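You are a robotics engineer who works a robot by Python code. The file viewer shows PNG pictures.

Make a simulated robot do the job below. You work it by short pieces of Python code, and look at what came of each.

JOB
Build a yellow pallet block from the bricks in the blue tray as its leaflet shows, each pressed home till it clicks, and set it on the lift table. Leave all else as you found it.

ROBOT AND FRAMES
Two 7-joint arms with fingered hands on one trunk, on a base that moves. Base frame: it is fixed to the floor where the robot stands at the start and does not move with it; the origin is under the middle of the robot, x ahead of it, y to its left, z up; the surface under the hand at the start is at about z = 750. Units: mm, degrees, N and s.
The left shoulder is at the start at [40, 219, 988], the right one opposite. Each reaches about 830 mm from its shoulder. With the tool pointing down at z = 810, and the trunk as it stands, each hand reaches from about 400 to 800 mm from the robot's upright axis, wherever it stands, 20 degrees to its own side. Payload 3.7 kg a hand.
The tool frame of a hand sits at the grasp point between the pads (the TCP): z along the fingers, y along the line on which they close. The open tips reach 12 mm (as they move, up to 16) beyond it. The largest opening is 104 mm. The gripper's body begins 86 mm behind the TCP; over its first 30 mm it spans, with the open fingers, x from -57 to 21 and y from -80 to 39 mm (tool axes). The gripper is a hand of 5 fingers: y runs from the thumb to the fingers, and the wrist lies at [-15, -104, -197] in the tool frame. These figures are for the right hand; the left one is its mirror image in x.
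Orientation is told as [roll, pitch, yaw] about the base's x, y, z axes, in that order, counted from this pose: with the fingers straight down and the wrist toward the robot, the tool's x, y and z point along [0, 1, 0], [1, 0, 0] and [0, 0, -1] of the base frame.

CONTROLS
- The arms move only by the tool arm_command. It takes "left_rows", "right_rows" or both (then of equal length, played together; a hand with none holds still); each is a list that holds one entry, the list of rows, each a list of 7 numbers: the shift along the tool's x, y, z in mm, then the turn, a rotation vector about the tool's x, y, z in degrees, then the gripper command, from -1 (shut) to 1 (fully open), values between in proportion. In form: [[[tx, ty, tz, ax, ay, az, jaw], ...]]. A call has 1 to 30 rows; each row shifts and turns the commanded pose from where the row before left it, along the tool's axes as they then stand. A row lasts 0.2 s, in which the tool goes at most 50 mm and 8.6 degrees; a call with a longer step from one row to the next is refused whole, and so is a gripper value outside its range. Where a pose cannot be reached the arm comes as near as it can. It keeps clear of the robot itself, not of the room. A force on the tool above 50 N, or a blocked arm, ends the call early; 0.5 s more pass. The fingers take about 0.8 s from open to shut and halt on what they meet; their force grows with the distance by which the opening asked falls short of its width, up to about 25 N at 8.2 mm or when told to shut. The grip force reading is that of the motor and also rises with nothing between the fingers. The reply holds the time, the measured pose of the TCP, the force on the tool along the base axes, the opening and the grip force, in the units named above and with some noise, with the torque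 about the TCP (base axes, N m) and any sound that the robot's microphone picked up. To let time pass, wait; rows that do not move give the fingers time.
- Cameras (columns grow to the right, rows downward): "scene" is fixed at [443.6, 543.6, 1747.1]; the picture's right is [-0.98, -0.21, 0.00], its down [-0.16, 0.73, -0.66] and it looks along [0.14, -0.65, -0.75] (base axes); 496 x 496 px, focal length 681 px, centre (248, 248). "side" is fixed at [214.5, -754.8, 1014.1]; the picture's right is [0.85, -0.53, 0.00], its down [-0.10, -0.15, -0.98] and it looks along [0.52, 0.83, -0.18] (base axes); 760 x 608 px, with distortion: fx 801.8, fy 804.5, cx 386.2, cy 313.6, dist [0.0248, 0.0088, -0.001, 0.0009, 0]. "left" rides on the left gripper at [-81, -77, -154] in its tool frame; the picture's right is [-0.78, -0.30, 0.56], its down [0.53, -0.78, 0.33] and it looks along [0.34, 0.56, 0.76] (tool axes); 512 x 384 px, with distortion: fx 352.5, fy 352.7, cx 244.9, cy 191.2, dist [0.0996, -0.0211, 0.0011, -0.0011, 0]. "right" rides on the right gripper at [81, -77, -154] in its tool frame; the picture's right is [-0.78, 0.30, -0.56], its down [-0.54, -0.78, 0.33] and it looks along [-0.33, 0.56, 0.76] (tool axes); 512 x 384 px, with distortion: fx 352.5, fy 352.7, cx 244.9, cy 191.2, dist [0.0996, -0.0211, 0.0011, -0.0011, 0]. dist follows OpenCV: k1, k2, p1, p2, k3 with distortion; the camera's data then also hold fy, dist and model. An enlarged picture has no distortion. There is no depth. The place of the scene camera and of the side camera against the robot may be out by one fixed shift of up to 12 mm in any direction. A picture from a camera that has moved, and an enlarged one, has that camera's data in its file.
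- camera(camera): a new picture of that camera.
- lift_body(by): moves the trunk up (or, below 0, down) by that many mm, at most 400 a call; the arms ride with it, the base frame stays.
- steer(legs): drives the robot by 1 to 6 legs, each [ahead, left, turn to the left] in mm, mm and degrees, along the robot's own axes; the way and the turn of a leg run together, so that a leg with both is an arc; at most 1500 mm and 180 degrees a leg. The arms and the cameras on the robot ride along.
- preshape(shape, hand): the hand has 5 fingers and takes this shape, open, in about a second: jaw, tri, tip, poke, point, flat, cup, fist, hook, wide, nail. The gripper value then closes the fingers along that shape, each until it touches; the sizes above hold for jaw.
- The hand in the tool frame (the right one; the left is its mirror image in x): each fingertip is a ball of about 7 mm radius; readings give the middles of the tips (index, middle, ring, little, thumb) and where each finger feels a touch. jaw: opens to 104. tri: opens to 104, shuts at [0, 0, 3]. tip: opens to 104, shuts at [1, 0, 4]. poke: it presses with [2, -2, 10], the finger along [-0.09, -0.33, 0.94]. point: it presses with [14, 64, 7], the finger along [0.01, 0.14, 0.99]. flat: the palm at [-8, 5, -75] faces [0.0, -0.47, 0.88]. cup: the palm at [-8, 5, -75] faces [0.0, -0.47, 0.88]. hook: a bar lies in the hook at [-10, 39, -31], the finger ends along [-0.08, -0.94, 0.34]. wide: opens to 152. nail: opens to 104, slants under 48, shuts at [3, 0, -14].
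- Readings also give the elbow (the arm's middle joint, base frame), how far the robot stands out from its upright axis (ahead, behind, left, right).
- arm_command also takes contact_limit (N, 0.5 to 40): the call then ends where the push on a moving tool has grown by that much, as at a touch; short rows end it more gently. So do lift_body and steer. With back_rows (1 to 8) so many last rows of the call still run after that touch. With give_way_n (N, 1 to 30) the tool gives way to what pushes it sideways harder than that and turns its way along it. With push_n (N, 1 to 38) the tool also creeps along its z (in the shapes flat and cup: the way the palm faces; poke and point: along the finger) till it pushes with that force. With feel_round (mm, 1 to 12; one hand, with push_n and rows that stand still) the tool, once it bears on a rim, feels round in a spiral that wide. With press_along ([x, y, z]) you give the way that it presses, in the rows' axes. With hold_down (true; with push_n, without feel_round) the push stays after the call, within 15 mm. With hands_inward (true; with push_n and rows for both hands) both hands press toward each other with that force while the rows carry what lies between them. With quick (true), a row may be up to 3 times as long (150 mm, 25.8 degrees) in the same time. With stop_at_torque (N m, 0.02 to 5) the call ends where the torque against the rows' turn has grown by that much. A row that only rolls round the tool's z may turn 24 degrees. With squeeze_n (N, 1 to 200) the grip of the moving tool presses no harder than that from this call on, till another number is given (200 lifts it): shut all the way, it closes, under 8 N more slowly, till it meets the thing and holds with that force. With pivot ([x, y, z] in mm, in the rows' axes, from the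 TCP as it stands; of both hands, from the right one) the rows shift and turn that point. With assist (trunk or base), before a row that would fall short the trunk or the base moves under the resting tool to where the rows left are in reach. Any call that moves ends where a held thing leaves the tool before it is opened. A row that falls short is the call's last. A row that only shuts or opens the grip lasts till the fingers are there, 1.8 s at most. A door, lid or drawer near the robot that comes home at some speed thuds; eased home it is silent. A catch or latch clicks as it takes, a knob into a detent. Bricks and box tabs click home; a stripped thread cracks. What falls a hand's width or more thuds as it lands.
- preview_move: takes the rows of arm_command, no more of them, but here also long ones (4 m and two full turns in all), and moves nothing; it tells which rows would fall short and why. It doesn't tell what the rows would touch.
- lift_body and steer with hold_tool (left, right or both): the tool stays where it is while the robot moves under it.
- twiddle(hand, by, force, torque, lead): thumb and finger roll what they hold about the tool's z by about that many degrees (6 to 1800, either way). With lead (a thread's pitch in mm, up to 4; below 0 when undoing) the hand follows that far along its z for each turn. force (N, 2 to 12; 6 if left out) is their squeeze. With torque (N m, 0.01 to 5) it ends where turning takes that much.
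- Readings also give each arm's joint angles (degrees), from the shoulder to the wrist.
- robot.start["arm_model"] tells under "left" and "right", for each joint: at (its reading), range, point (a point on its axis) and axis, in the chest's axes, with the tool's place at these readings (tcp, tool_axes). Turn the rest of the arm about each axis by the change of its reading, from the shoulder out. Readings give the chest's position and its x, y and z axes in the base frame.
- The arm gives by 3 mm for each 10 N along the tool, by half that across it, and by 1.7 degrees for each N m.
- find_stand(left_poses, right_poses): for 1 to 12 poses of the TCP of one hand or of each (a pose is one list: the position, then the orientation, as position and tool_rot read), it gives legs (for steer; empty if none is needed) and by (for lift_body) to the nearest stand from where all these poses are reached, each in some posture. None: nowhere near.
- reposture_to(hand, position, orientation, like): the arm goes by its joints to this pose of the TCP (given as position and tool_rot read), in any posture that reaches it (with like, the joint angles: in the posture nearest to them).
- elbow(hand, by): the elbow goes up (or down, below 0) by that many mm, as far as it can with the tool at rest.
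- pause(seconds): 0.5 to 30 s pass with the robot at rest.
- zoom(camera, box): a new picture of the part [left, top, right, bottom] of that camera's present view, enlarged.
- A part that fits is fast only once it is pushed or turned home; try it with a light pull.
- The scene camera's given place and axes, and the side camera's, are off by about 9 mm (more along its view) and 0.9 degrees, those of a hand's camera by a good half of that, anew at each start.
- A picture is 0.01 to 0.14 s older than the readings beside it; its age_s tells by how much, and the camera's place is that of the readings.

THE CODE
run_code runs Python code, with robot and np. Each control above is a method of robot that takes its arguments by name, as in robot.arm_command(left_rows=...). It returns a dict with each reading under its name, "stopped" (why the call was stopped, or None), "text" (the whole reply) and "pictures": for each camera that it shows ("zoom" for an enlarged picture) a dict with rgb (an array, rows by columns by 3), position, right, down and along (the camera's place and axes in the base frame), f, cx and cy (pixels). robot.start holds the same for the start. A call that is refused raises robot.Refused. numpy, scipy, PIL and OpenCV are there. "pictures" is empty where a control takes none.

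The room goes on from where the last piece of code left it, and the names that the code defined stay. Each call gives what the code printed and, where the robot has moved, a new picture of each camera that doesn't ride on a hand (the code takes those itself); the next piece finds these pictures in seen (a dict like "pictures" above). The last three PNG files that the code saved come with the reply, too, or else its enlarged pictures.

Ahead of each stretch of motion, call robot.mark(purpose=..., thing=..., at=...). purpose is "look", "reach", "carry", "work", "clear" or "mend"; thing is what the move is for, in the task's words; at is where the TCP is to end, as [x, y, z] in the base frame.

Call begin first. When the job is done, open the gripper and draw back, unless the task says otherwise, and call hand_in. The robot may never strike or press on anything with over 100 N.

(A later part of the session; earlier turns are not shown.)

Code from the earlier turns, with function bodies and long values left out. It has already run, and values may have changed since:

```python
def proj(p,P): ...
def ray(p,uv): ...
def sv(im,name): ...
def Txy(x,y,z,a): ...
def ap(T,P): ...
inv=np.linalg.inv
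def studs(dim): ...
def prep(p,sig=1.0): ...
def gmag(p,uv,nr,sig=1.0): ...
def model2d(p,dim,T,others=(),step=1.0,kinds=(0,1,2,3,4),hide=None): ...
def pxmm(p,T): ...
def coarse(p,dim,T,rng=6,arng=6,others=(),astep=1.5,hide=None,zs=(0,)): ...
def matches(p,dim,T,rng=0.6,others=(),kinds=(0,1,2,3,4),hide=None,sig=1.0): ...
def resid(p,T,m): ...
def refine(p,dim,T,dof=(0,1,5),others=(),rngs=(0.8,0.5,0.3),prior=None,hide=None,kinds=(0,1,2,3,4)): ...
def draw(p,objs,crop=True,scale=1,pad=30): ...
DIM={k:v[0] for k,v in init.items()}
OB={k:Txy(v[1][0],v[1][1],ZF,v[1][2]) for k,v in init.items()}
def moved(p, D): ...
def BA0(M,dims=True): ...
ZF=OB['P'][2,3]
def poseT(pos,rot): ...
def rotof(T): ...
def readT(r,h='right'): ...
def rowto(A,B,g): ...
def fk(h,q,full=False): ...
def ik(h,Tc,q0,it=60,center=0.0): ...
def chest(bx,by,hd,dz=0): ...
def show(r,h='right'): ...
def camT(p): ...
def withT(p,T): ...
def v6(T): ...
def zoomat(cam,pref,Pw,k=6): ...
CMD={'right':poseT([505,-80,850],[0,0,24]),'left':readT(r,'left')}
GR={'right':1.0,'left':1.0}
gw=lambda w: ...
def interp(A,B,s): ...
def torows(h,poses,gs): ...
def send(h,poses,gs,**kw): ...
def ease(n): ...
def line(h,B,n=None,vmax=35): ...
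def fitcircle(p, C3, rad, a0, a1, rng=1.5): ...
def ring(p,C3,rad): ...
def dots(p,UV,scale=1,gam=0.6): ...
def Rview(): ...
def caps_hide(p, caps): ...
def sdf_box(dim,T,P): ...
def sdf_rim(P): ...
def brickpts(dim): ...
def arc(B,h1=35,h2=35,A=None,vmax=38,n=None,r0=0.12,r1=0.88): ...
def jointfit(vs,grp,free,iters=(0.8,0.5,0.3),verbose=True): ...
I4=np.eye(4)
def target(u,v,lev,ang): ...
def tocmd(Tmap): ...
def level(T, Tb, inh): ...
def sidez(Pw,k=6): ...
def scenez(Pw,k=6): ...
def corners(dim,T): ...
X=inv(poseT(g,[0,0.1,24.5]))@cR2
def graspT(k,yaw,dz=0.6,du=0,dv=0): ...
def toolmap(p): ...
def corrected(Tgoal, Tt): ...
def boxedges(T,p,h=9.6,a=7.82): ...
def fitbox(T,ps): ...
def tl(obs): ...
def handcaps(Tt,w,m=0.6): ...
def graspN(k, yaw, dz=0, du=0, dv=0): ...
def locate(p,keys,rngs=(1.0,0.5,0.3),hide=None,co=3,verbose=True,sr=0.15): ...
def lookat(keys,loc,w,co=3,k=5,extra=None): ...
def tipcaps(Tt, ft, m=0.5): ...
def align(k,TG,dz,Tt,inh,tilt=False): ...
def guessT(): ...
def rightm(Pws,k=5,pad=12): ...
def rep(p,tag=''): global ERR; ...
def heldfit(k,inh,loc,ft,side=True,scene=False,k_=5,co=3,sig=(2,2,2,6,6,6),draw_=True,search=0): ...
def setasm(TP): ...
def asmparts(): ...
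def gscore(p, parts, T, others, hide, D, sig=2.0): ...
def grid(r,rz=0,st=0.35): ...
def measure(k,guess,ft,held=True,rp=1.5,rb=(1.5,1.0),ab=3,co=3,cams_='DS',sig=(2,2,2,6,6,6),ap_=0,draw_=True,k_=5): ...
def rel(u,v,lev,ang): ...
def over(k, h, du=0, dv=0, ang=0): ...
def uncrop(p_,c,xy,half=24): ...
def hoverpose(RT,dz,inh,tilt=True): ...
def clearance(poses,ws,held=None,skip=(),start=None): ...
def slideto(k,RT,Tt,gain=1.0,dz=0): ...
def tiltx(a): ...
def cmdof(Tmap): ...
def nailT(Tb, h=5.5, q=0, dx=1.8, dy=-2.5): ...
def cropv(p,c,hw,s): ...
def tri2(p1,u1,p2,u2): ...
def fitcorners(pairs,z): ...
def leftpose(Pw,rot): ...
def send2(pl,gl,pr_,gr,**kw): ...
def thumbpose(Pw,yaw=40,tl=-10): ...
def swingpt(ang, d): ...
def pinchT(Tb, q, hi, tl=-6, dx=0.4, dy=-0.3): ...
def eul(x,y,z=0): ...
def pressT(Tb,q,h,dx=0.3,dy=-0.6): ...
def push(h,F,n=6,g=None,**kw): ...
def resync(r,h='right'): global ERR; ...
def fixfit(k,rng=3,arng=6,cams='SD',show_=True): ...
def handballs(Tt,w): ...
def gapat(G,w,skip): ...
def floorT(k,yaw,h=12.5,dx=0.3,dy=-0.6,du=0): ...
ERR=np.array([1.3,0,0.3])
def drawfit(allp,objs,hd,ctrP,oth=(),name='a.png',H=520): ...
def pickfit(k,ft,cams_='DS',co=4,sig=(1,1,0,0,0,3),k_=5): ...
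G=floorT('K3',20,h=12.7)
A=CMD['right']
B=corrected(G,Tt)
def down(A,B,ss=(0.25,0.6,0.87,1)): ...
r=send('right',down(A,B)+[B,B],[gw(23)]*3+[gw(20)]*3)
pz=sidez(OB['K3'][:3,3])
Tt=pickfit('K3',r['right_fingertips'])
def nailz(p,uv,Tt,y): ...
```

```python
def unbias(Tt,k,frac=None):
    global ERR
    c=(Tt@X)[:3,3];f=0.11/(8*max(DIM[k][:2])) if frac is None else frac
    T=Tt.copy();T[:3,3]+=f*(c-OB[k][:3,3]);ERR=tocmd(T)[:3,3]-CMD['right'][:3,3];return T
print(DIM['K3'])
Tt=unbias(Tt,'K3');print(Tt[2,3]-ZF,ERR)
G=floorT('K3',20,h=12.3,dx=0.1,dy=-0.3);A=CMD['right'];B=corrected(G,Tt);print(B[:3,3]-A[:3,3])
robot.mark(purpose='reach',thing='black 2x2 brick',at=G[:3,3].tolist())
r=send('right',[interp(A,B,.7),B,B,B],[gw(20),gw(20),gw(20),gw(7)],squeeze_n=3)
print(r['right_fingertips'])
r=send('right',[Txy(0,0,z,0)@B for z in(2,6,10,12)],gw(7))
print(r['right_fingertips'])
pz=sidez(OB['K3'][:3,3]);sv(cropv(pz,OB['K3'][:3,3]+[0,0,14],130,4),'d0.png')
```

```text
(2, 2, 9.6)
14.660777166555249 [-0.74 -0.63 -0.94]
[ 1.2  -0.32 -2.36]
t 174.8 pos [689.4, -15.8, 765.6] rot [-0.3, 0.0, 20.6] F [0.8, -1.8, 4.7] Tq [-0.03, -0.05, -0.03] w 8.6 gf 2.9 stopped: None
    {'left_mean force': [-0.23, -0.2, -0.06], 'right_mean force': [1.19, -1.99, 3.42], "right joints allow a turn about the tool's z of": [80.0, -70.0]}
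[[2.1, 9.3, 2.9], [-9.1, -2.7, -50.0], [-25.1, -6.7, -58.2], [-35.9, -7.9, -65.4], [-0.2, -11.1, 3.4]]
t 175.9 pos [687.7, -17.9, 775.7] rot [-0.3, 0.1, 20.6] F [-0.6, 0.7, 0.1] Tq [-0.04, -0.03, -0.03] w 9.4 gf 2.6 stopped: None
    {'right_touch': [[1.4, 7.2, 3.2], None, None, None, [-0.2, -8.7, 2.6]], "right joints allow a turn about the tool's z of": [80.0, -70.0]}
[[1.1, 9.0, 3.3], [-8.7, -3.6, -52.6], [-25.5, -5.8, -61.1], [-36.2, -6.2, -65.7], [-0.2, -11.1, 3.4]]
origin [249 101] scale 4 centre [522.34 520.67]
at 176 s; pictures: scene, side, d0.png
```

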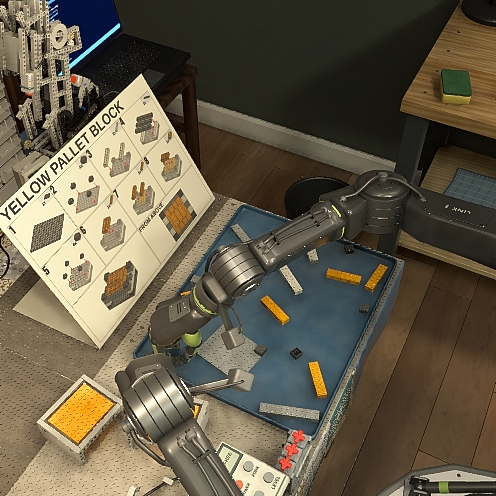

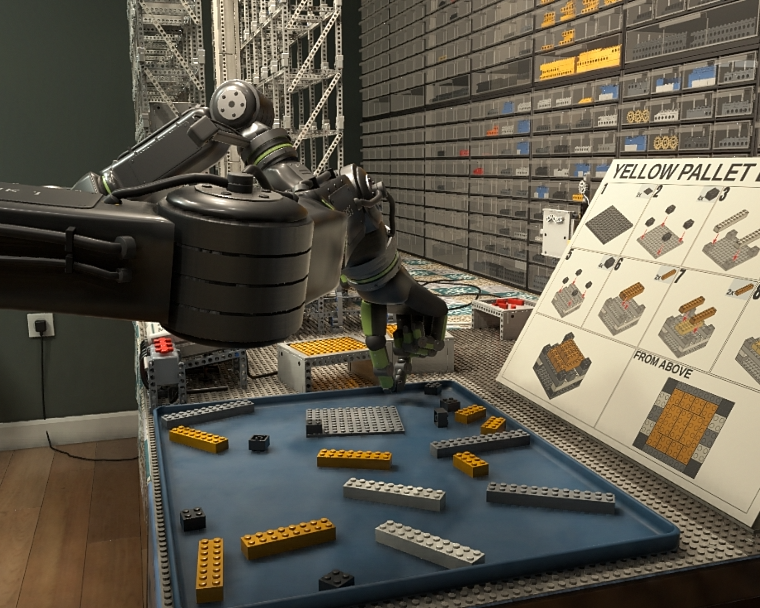

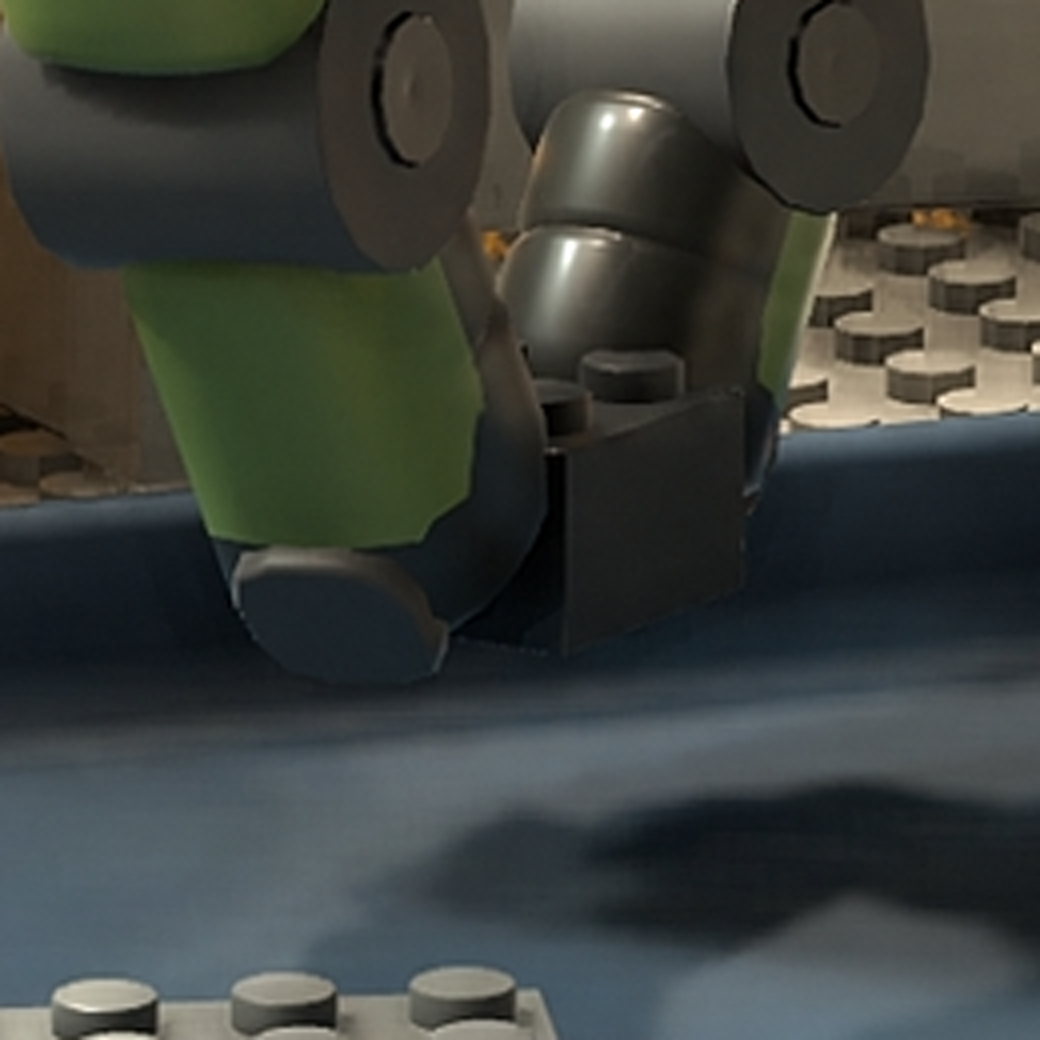

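```python
inh=inv(floorT('K3',20,h=11.8,dx=0.3,dy=-0.9))@OB['K3']@Txy(0,0,0,2)
RT3=rel(40,-32,0,90);ERR=np.array([0,0,-1.2])
B=hoverpose(RT3,6.5,inh);print(rotof(B))
robot.mark(purpose='carry',thing='black 2x2 brick',at=B[:3,3].tolist())
ps=arc(B,h1=10,h2=14);print(len(ps),clearance(ps,7,held=('K3',inh)))
r=send('right',ps+[B],gw(7));print(r['right_fingertips'])
Tt,inh=measure('K3',inh,r['right_fingertips'],held=True,rp=1,rb=(2,1.0),ab=5)
print(v6(OB['P']),v6(inv(OB['P']@RT3)@OB['K3']))
```

```text
[ 0.    0.   61.65]
10 [(9.8, 'rim'), (12.1, 'rim'), (17.0, 'P'), (15.7, 'P'), (16.8, 'P'), (16.9, 'P'), (15.1, 'P'), (11.5, 'P'), (8.6, 'P'), (4.6, 'P')]
t 178.4 pos [628.9, -109.9, 774.1] rot [0.3, -0.1, 62.0] F [0.5, 0.5, -0.2] Tq [0.01, -0.03, 0.0] w 9.4 gf 2.9 stopped: None
    {'right_touch': [[1.2, 7.5, 2.6], None, None, None, [0.2, -9.0, 3.1]], "right joints allow a turn about the tool's z of": [190.0, -70.0]}
[[1.1, 9.0, 3.3], [-8.7, -3.6, -52.6], [-25.5, -5.8, -61.1], [-36.2, -6.2, -65.7], [-0.2, -11.1, 3.4]]
plate moved [-0.02  0.05  0.02]
 tool [ 630.49 -110.93  774.1 ] [ 0.15 -0.04 62.01]  minus cmd [-0.16 -0.68 -2.17] [ 0.15 -0.04  0.36]
[('R', 'K3', 58, 58, 0.23), ('D', 'K3', 22, 31, 0.31), ('S', 'K3', 55, 60, 0.31)]
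in hand [-0.27 -0.91 11.7   2.01 -1.22 -4.53]  tips in brick [[9.7, 0.4, 8.8], [-10.4, 0.7, 7.9]]
[608.58 -64.74 750.78   0.     0.   -26.34] [-0.76 -0.71  5.81 -1.04  1.98  2.88]
at 178 s; pictures: scene, side, a.png
```

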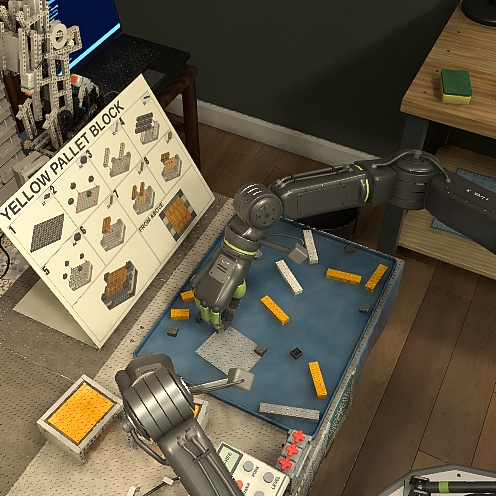

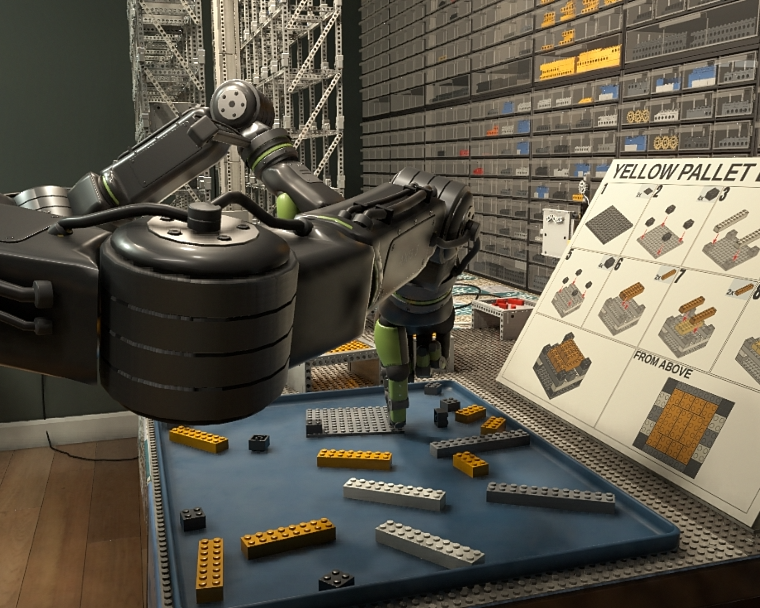

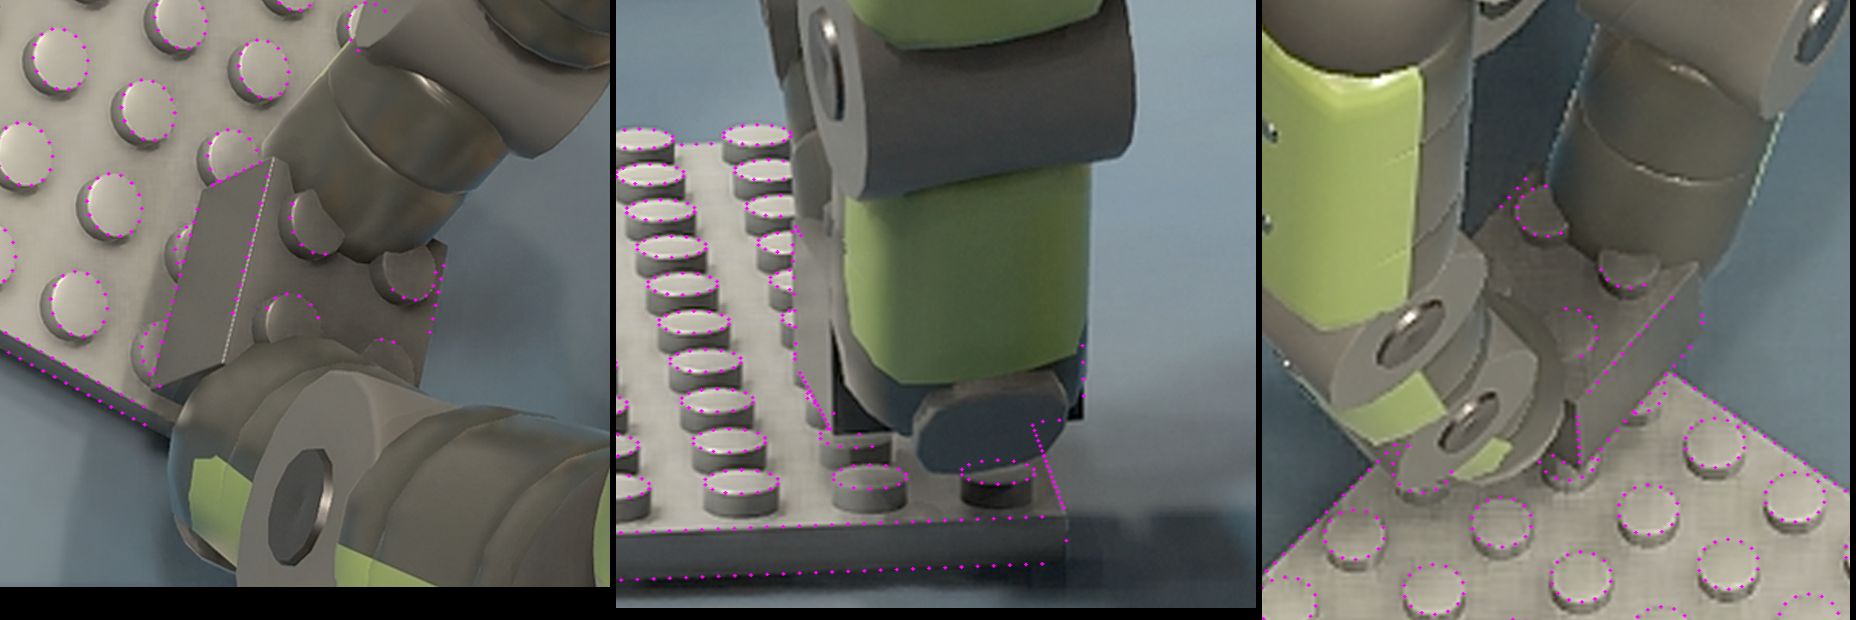

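```python
def setdown(k,RTk,Tt,inh,z1=1.2,tilt=True,n=2):
    TG=OB['P']@RTk;z0=(inv(TG)@OB[k])[2,3];A=CMD['right']
    ps=down(A,align(k,TG,z1,Tt,inh,tilt=tilt),(0.2,0.5,0.8,1))
    robot.mark(purpose='carry',thing=NAME[k[0]],at=ps[-1][:3,3].tolist())
    return send('right',ps+[ps[-1]]*n,GR['right'])
NAME={'K':'black 2x2 brick','W':'white 2x10 brick','G':'grey 2x12 brick','Y':'yellow 2x8 brick','y':'yellow 2x4 brick'}
r=setdown('K3',RT3,Tt,inh)
Tt,inh=measure('K3',inh,r['right_fingertips'],held=True,rp=1.5,rb=(1,0.5),ab=2)
print(v6(OB['P']),v6(inv(OB['P']@RT3)@OB['K3']))
```

```text
t 179.6 pos [628.1, -111.8, 771.2] rot [0.9, -1.8, 59.0] F [1.3, -1.4, 2.9] Tq [-0.04, -0.03, -0.02] w 9.4 gf 3.1 stopped: None
    {'left_mean force': [-0.23, -0.08, 0.03], 'right_mean force': [0.83, -0.08, 1.43], "right joints allow a turn about the tool's z of": [190.0, -70.0]}
plate moved [-0.   -0.02  0.02]
 tool [ 629.81 -112.05  769.8 ] [ 0.93 -1.85 58.94]  minus cmd [-0.58 -2.33 -1.89] [-0.23  0.06  0.19]
[('R', 'K3', 55, 55, 0.25), ('D', 'K3', 12, 13, 0.24), ('S', 'K3', 48, 56, 0.46)]
in hand [-0.5  -0.92 11.31  1.96  0.17 -4.7 ]  tips in brick [[9.7, 1.4, 8.2], [-10.4, 1.2, 7.6]]
[608.57 -64.76 750.78   0.     0.   -26.32] [-1.72 -0.66  1.86  1.02  0.04 -0.  ]
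at 180 s; pictures: scene, side, a.png
```

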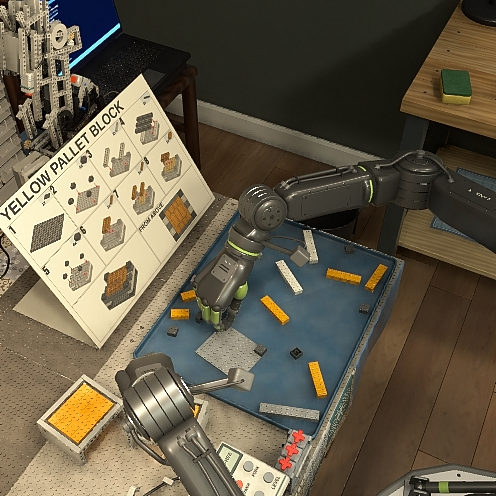

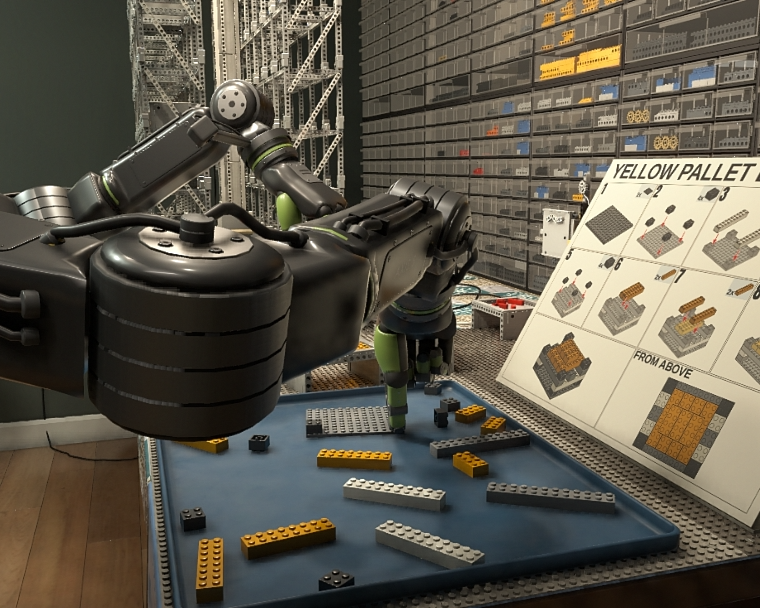

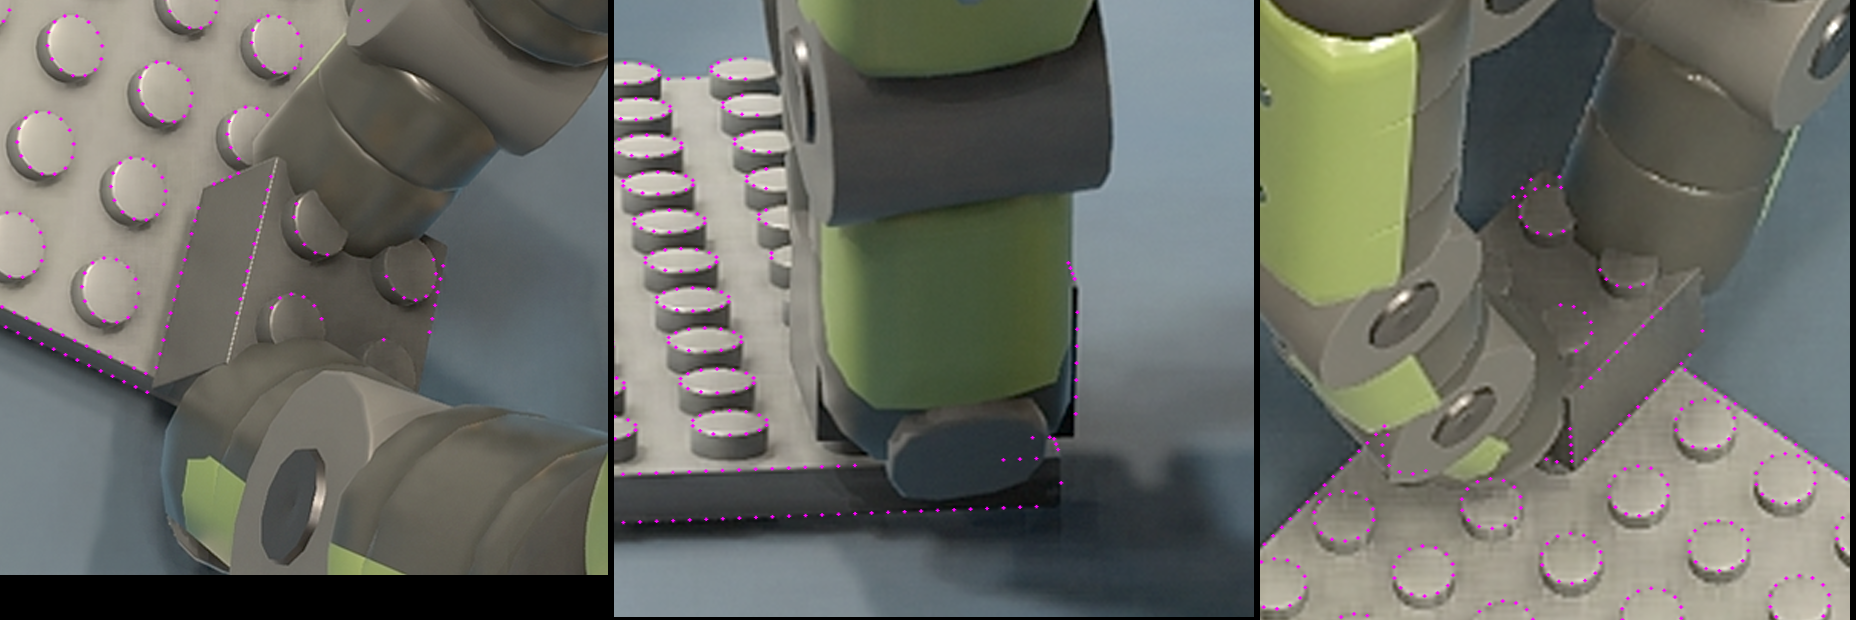

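```python
def nudge(k,RTk,up=0.8,dz=0.0,gain=1.0,n=2):
    TG=OB['P']@RTk;d=(TG[:3,3]-OB[k][:3,3])*gain;d[2]=dz;A=CMD['right'];B=Txy(*d,0)@A
    robot.mark(purpose='carry',thing=NAME[k[0]],at=B[:3,3].tolist())
    return send('right',[Txy(0,0,up,0)@interp(A,B,.4),Txy(0,0,up,0)@B]+[B]*n,GR['right'])
r=nudge('K3',RT3,up=0.6,dz=0.1)
Tt,inh=measure('K3',inh,r['right_fingertips'],held=True,rp=1.5,rb=(1,0.5),ab=2)
print(v6(OB['P']),v6(inv(OB['P']@RT3)@OB['K3']))
```

```text
t 180.5 pos [628.8, -110.0, 769.5] rot [0.9, -1.7, 58.9] F [0.5, -1.3, 0.6] Tq [-0.01, -0.01, -0.02] w 9.4 gf 3.0 stopped: None
    {'right_touch': [[0.5, 6.6, 2.9], None, None, None, [0.6, -8.4, 3.0]], "right joints allow a turn about the tool's z of": [190.0, -70.0]}
plate moved [-1.86  0.63  0.16]
 tool [ 629.69 -110.5   769.57] [ 0.94 -1.77 58.98]  minus cmd [-0.87 -2.61 -2.22] [-0.21  0.14  0.23]
[('R', 'K3', 48, 50, 0.23), ('D', 'K3', 15, 16, 0.14), ('S', 'K3', 50, 53, 0.49)]
in hand [-0.99 -0.95 10.8   1.9  -0.47 -4.62]  tips in brick [[9.8, 1.8, 7.7], [-10.3, 1.6, 7.1]]
[607.18 -63.37 750.78   0.     0.   -26.16] [-1.23 -2.11  2.14  0.4   0.08 -0.22]
at 181 s; pictures: scene, side, a.png
```

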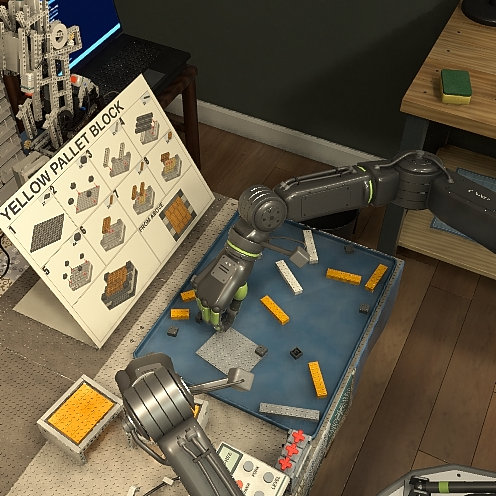

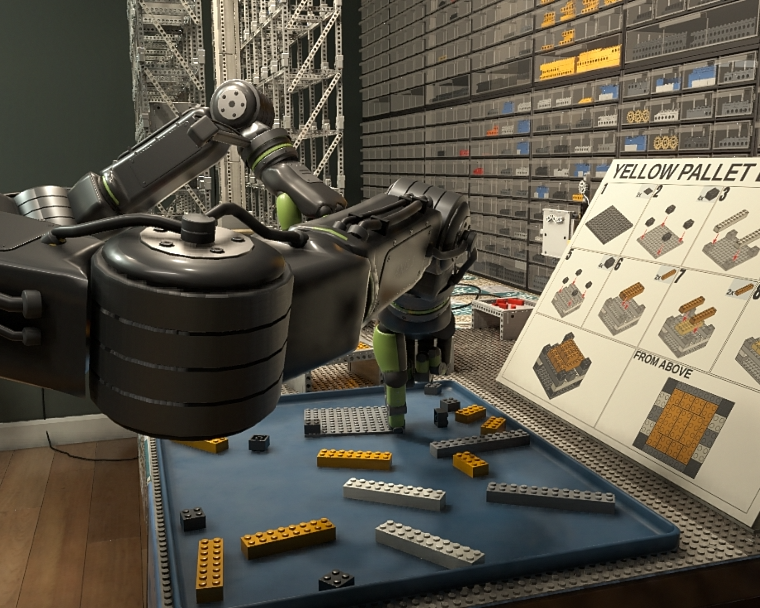

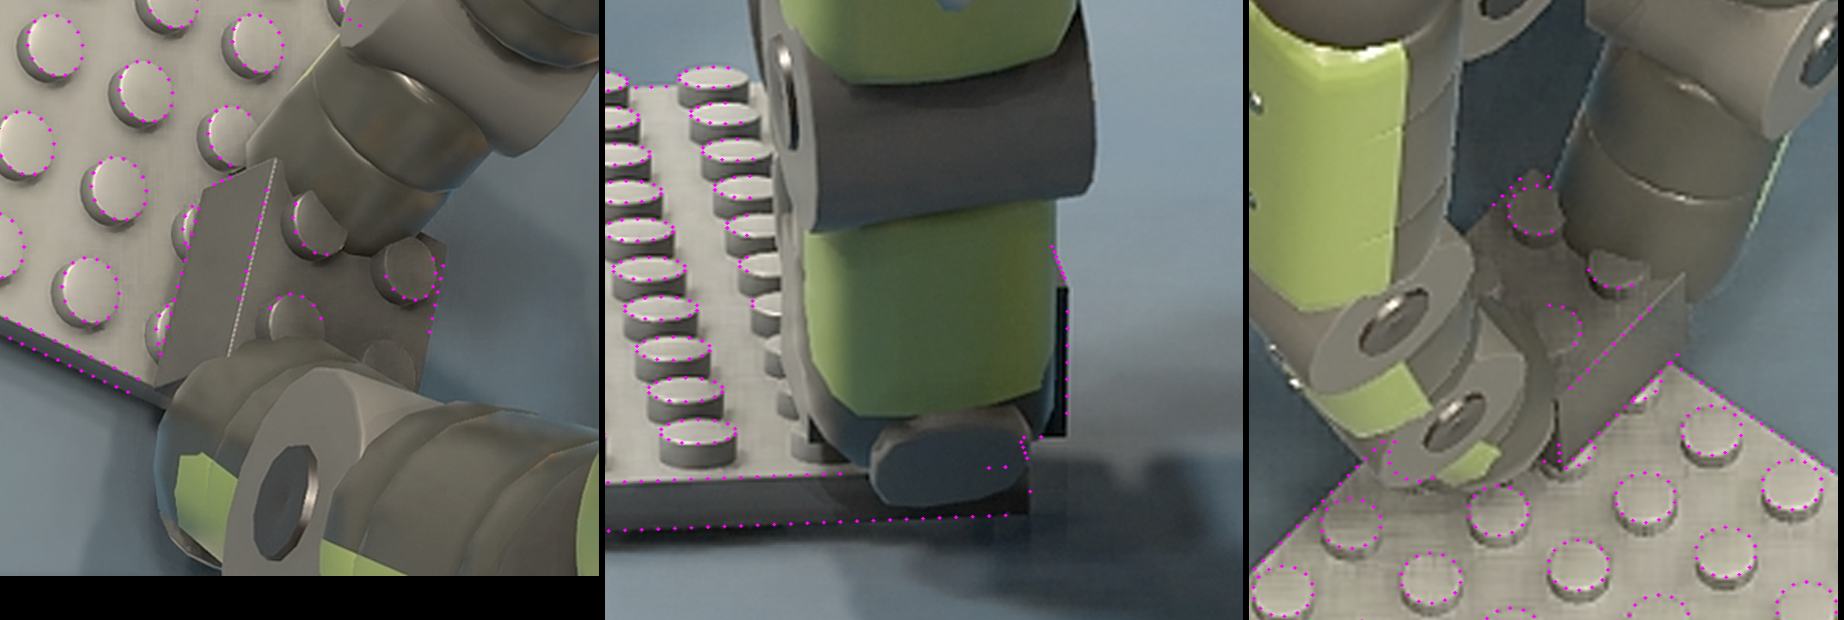

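```python
TG=OB['P']@RT3;d=TG[:3,3]-OB['K3'][:3,3];d[2]=1.2;A=CMD['right'];B=Txy(*d,0)@A
robot.mark(purpose='carry',thing=NAME['K'],at=B[:3,3].tolist())
r=send('right',[Txy(0,0,2.2,0)@A,Txy(0,0,1.0,0)@B,B,B],GR['right'])
Tt,inh=measure('K3',inh,r['right_fingertips'],held=True,rp=1.5,rb=(1,0.5),ab=2)
print(v6(OB['P']),v6(inv(OB['P']@RT3)@OB['K3']))
```

```text
t 181.5 pos [627.7, -107.7, 771.1] rot [0.8, -1.7, 58.9] F [0.8, -1.2, 1.1] Tq [0.0, -0.02, 0.04] w 9.4 gf 3.1 stopped: None
    {"right joints allow a turn about the tool's z of": [190.0, -80.0]}
plate moved [-0.21  0.09  0.  ]
 tool [ 628.76 -107.06  770.36] [ 0.93 -1.77 58.98]  minus cmd [-0.45 -1.2  -2.63] [-0.23  0.14  0.23]
[('R', 'K3', 50, 50, 0.27), ('D', 'K3', 16, 17, 0.1), ('S', 'K3', 47, 53, 0.37)]
in hand [-0.93 -0.97 10.81  1.98 -0.06 -4.3 ]  tips in brick [[9.8, 1.9, 7.8], [-10.3, 1.5, 7.1]]
[607.03 -63.19 750.78   0.     0.   -26.16] [ 1.33  0.09  2.92  0.81  0.14 -0.53]
at 182 s; pictures: scene, side, a.png
```

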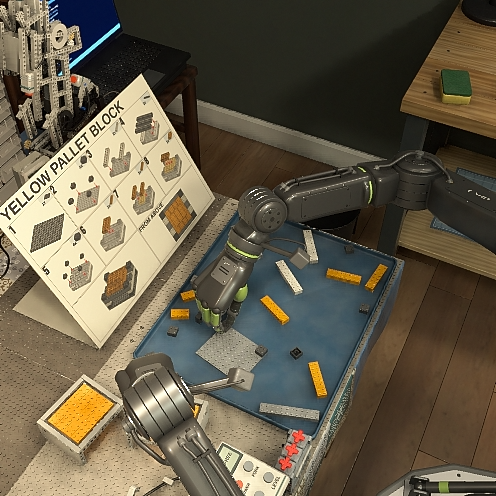

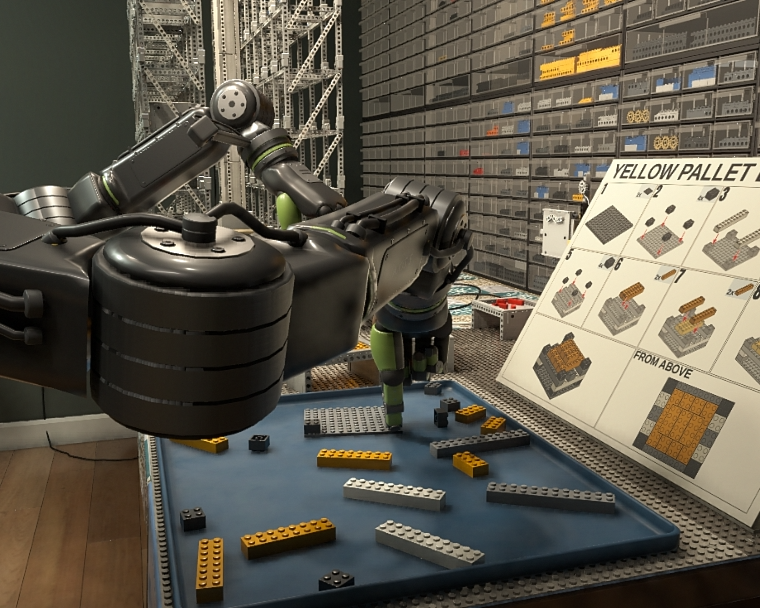

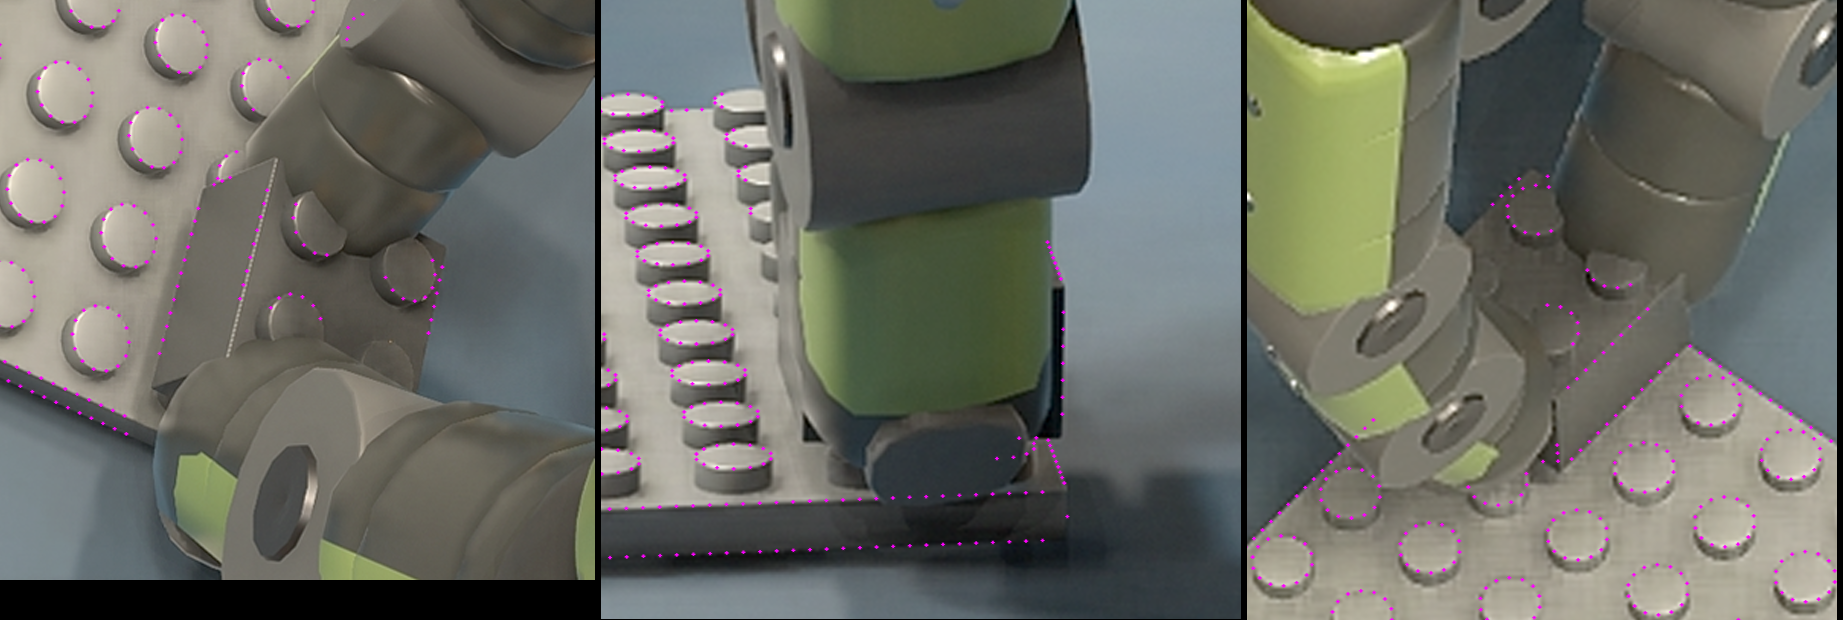

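```python
r=nudge('K3',RT3,up=0.0,dz=0.2,gain=1.05,n=2)
Tt,inh=measure('K3',inh,r['right_fingertips'],held=True,rp=1.0,rb=(1,0.5),ab=2)
print(v6(OB['P']),v6(inv(OB['P']@RT3)@OB['K3']))
```

```text
t 182.5 pos [627.2, -108.5, 768.9] rot [0.9, -1.7, 58.9] F [-0.1, 0.3, -0.5] Tq [0.0, -0.01, 0.0] w 9.3 gf 2.9 stopped: None
    {'left_mean force': [-0.27, -0.26, 0.02], 'right_mean force': [0.13, 0.33, 0.06], 'right_touch': [[1.7, 7.0, 2.9], None, None, None, [0.3, -8.7, 3.4]], "right joints allow a turn about the tool's z of": [190.0, -80.0]}
plate moved [-0.01  0.03 -0.01]
 tool [ 628.44 -108.77  770.62] [ 0.97 -1.79 58.98]  minus cmd [-0.24 -1.62 -2.57] [-0.18  0.13  0.22]
[('R', 'K3', 49, 49, 0.2), ('D', 'K3', 21, 22, 0.31), ('S', 'K3', 49, 54, 0.45)]
in hand [-1.04 -0.93 10.59  2.06  2.35 -3.97]  tips in brick [[9.7, 2.4, 7.4], [-10.3, 1.8, 6.8]]
[607.04 -63.16 750.78   0.     0.   -26.16] [-0.34 -0.5   3.4   3.26  0.1  -0.82]
at 183 s; pictures: scene, side, a.png
```

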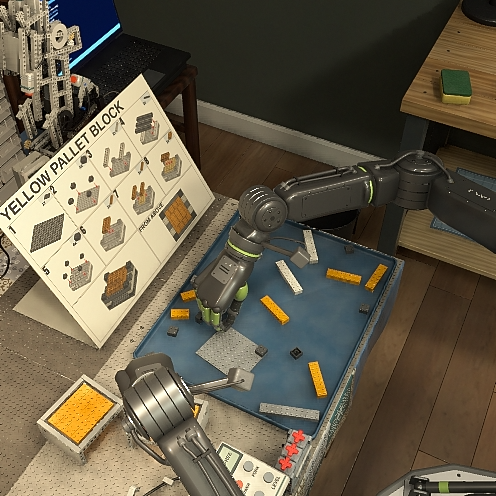

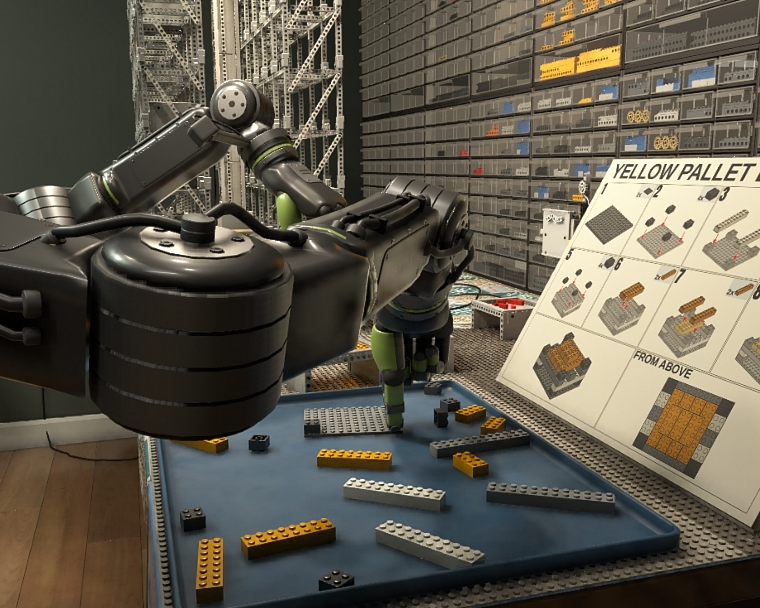

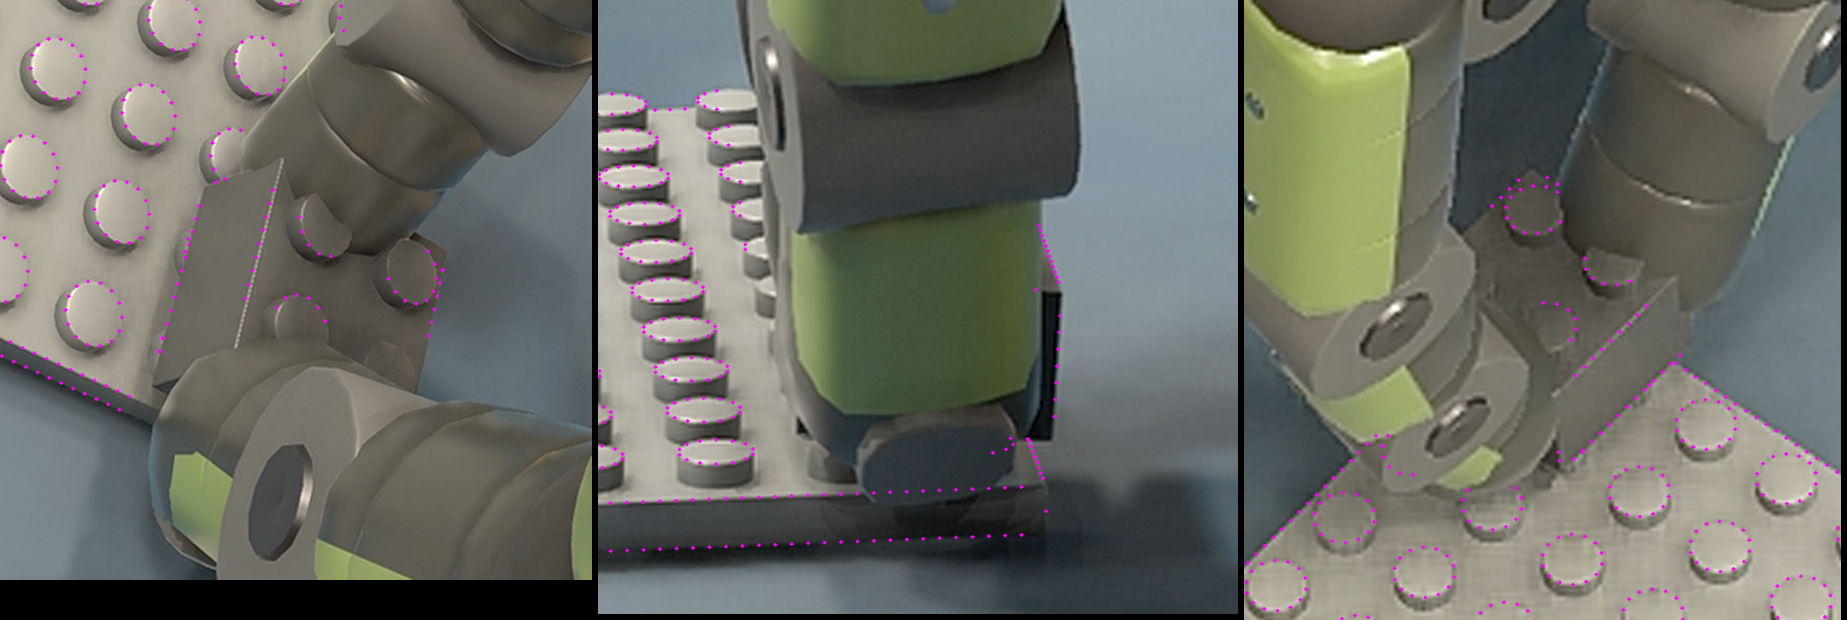

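```python
TG=OB['P']@RT3;d=TG[:3,:3]@np.array([0.3,0.6,-0.2]);A=CMD['right'];B=Txy(*d,0)@A
robot.mark(purpose='clear',thing=NAME['K'],at=B[:3,3].tolist())
r=send('right',[B,B,B,B],[GR['right']]*3+[gw(24)])
Tt,inh=measure('K3',RT3@Txy(0,0,1.5,0),r['right_fingertips'],held=False,rp=1.0,rb=(2,0.5),ab=5)
print(v6(OB['P']),v6(inv(OB['P']@RT3)@OB['K3']))
```

```text
t 184.4 pos [628.2, -106.7, 770.9] rot [0.9, -1.7, 58.9] F [-0.1, -0.6, -0.2] Tq [-0.01, 0.02, -0.02] w 25.6 gf 0.0 stopped: None
    {'left_mean force': [0.06, -0.01, 0.08], 'right_mean force': [-0.12, 0.07, 0.12], "right joints allow a turn about the tool's z of": [190.0, -80.0]}
plate moved [-0.34 -0.07 -0.16]
 tool [ 628.94 -107.98  770.8 ] [ 0.95 -1.77 58.98]  minus cmd [ 0.66 -1.37 -2.19] [-0.21  0.15  0.23]
[('R', 'K3', 138, 139, 0.23), ('D', 'K3', 6, 9, 0.69), ('S', 'K3', 132, 143, 0.41)]
in hand [-0.21 -1.85 12.31  5.31  2.22 -5.03]  tips in brick [[19.9, -0.5, 9.8], [-18.0, 2.7, 7.8]]
[606.7  -63.08 750.78   0.     0.   -26.32] [-0.03 -0.1   1.84  3.23  3.38  0.43]
at 184 s; pictures: scene, side, a.png
```

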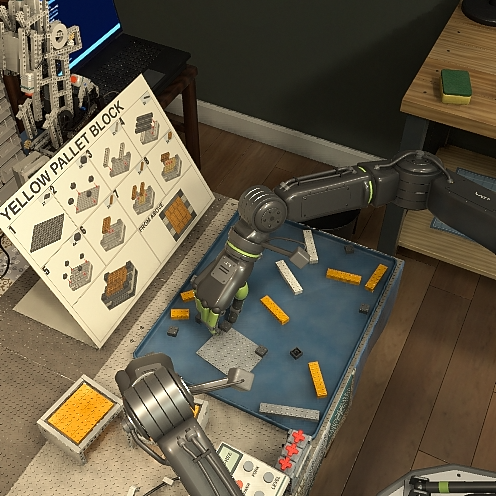

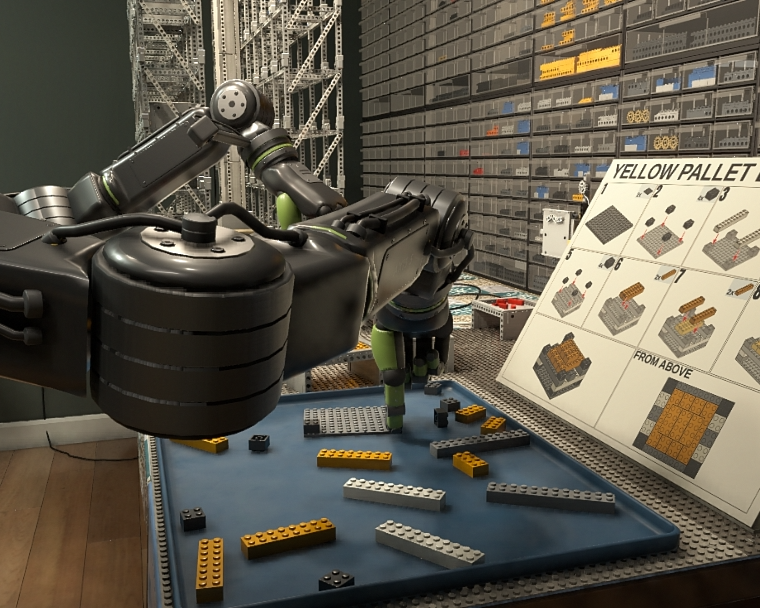

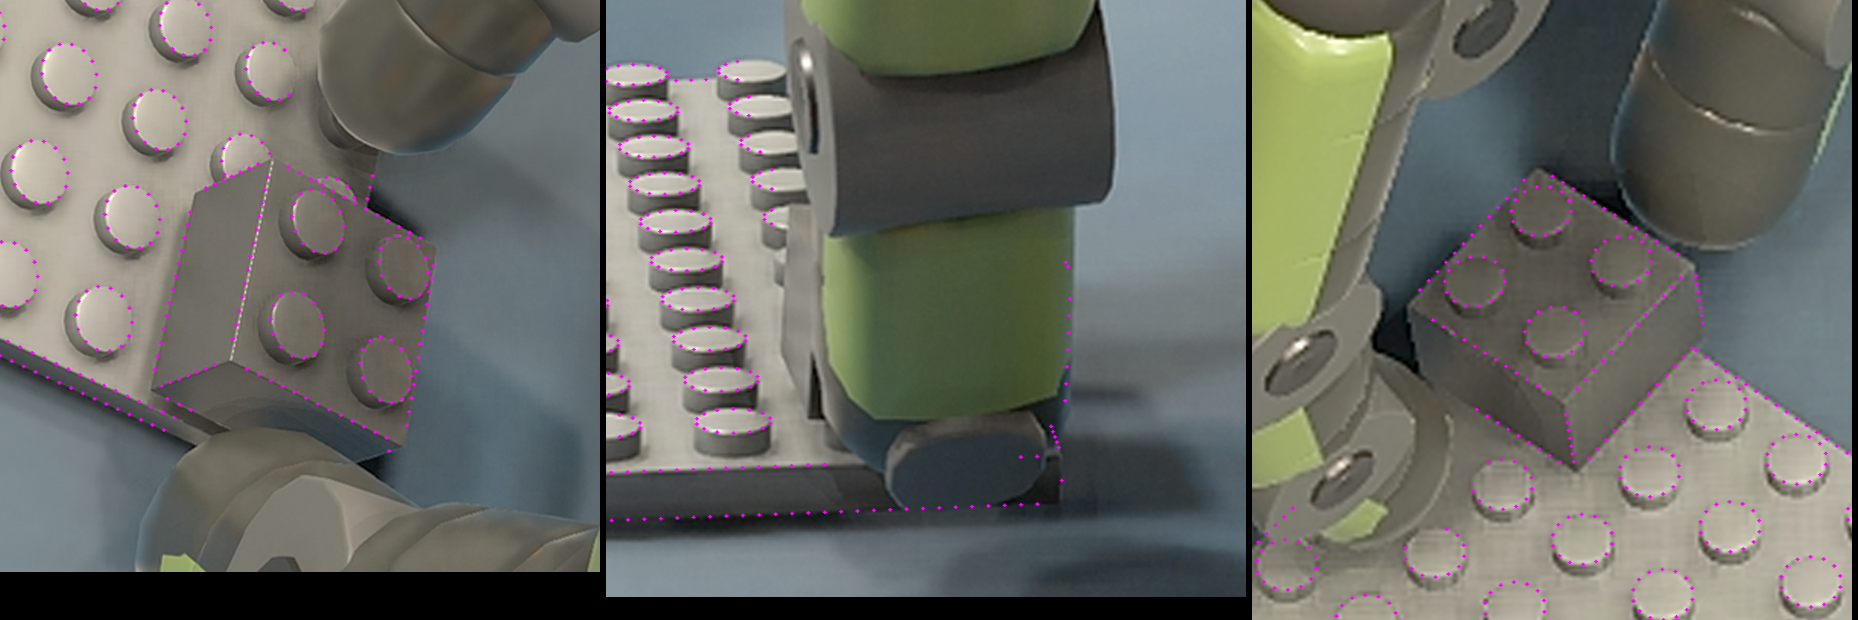

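```python
def toppress(k,RTk,Tt,q=0,F=8,off=(0,0),w0=24,n=6,h=23.2):
    TG=OB['P']@RTk@Txy(off[0],off[1],0,0)
    A=CMD['right'];U=corrected(pressT(TG,q,h+2.5,dx=0,dy=-2.0),Tt);B=corrected(pressT(TG,q,h,dx=0,dy=-2.0),Tt)
    robot.mark(purpose='work',thing=NAME[k[0]],at=B[:3,3].tolist())
    r=send('right',[interp(A,U,.3),interp(A,U,.75),U,U,B],[gw(w0),gw(w0),gw(14),gw(1),gw(1)],squeeze_n=3)
    r=push('right',F,n);return r
r=toppress('K3',RT3,Tt);print(r['right_fingertips']);resync(r)
Tt,inh=measure('K3',RT3,r['right_fingertips'],held=False,rp=2.0,ap_=2.8,rb=(1,0.5),ab=1,sig=(1,1,1,2,2,2))
print(v6(OB['P']),v6(inv(OB['P']@RT3)@OB['K3']))
```

```text
t 186.8 pos [626.6, -107.5, 781.7] rot [0.4, -0.2, 63.5] F [0.0, -0.3, 0.5] Tq [-0.01, 0.0, 0.0] w 0.1 gf 3.7 stopped: None
    {"right joints allow a turn about the tool's z of": [200.0, -70.0]}
t 188.2 pos [625.6, -108.2, 777.2] rot [0.4, -0.3, 63.5] F [-2.8, -2.1, 9.2] Tq [-0.03, 0.13, 0.03] w 0.1 gf 2.9 stopped: None
    {'left_mean force': [-0.15, 0.04, -0.16], 'right_mean force': [-1.22, -0.84, 5.46], "right joints allow a turn about the tool's z of": [200.0, -70.0]}
[[2.1, 5.0, 3.9], [-7.6, -2.7, -52.0], [-23.7, -6.4, -60.8], [-36.7, -7.0, -65.5], [-1.5, -4.3, 1.9]]
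plate moved [ 0.29  0.14 -0.18]
 tool [ 627.37 -108.39  777.3 ] [ 0.26 -0.25 63.57]  minus cmd [ 1.77 -0.19  1.74] [ 0.06 -0.1   0.12]
[('R', 'K3', 47, 47, 0.31), ('D', 'K3', 63, 73, 0.24), ('S', 'K3', 55, 56, 0.23)]
in hand [-1.26 -0.42 20.1   0.93  4.16 -0.08]  tips in brick [[5.2, 4.5, 16.0], [-4.2, 1.1, 18.1]]
[607.03 -63.08 750.78   0.     0.   -26.5 ] [0.02 0.04 0.59 4.42 0.68 0.16]
at 188 s; pictures: scene, side, a.png
```

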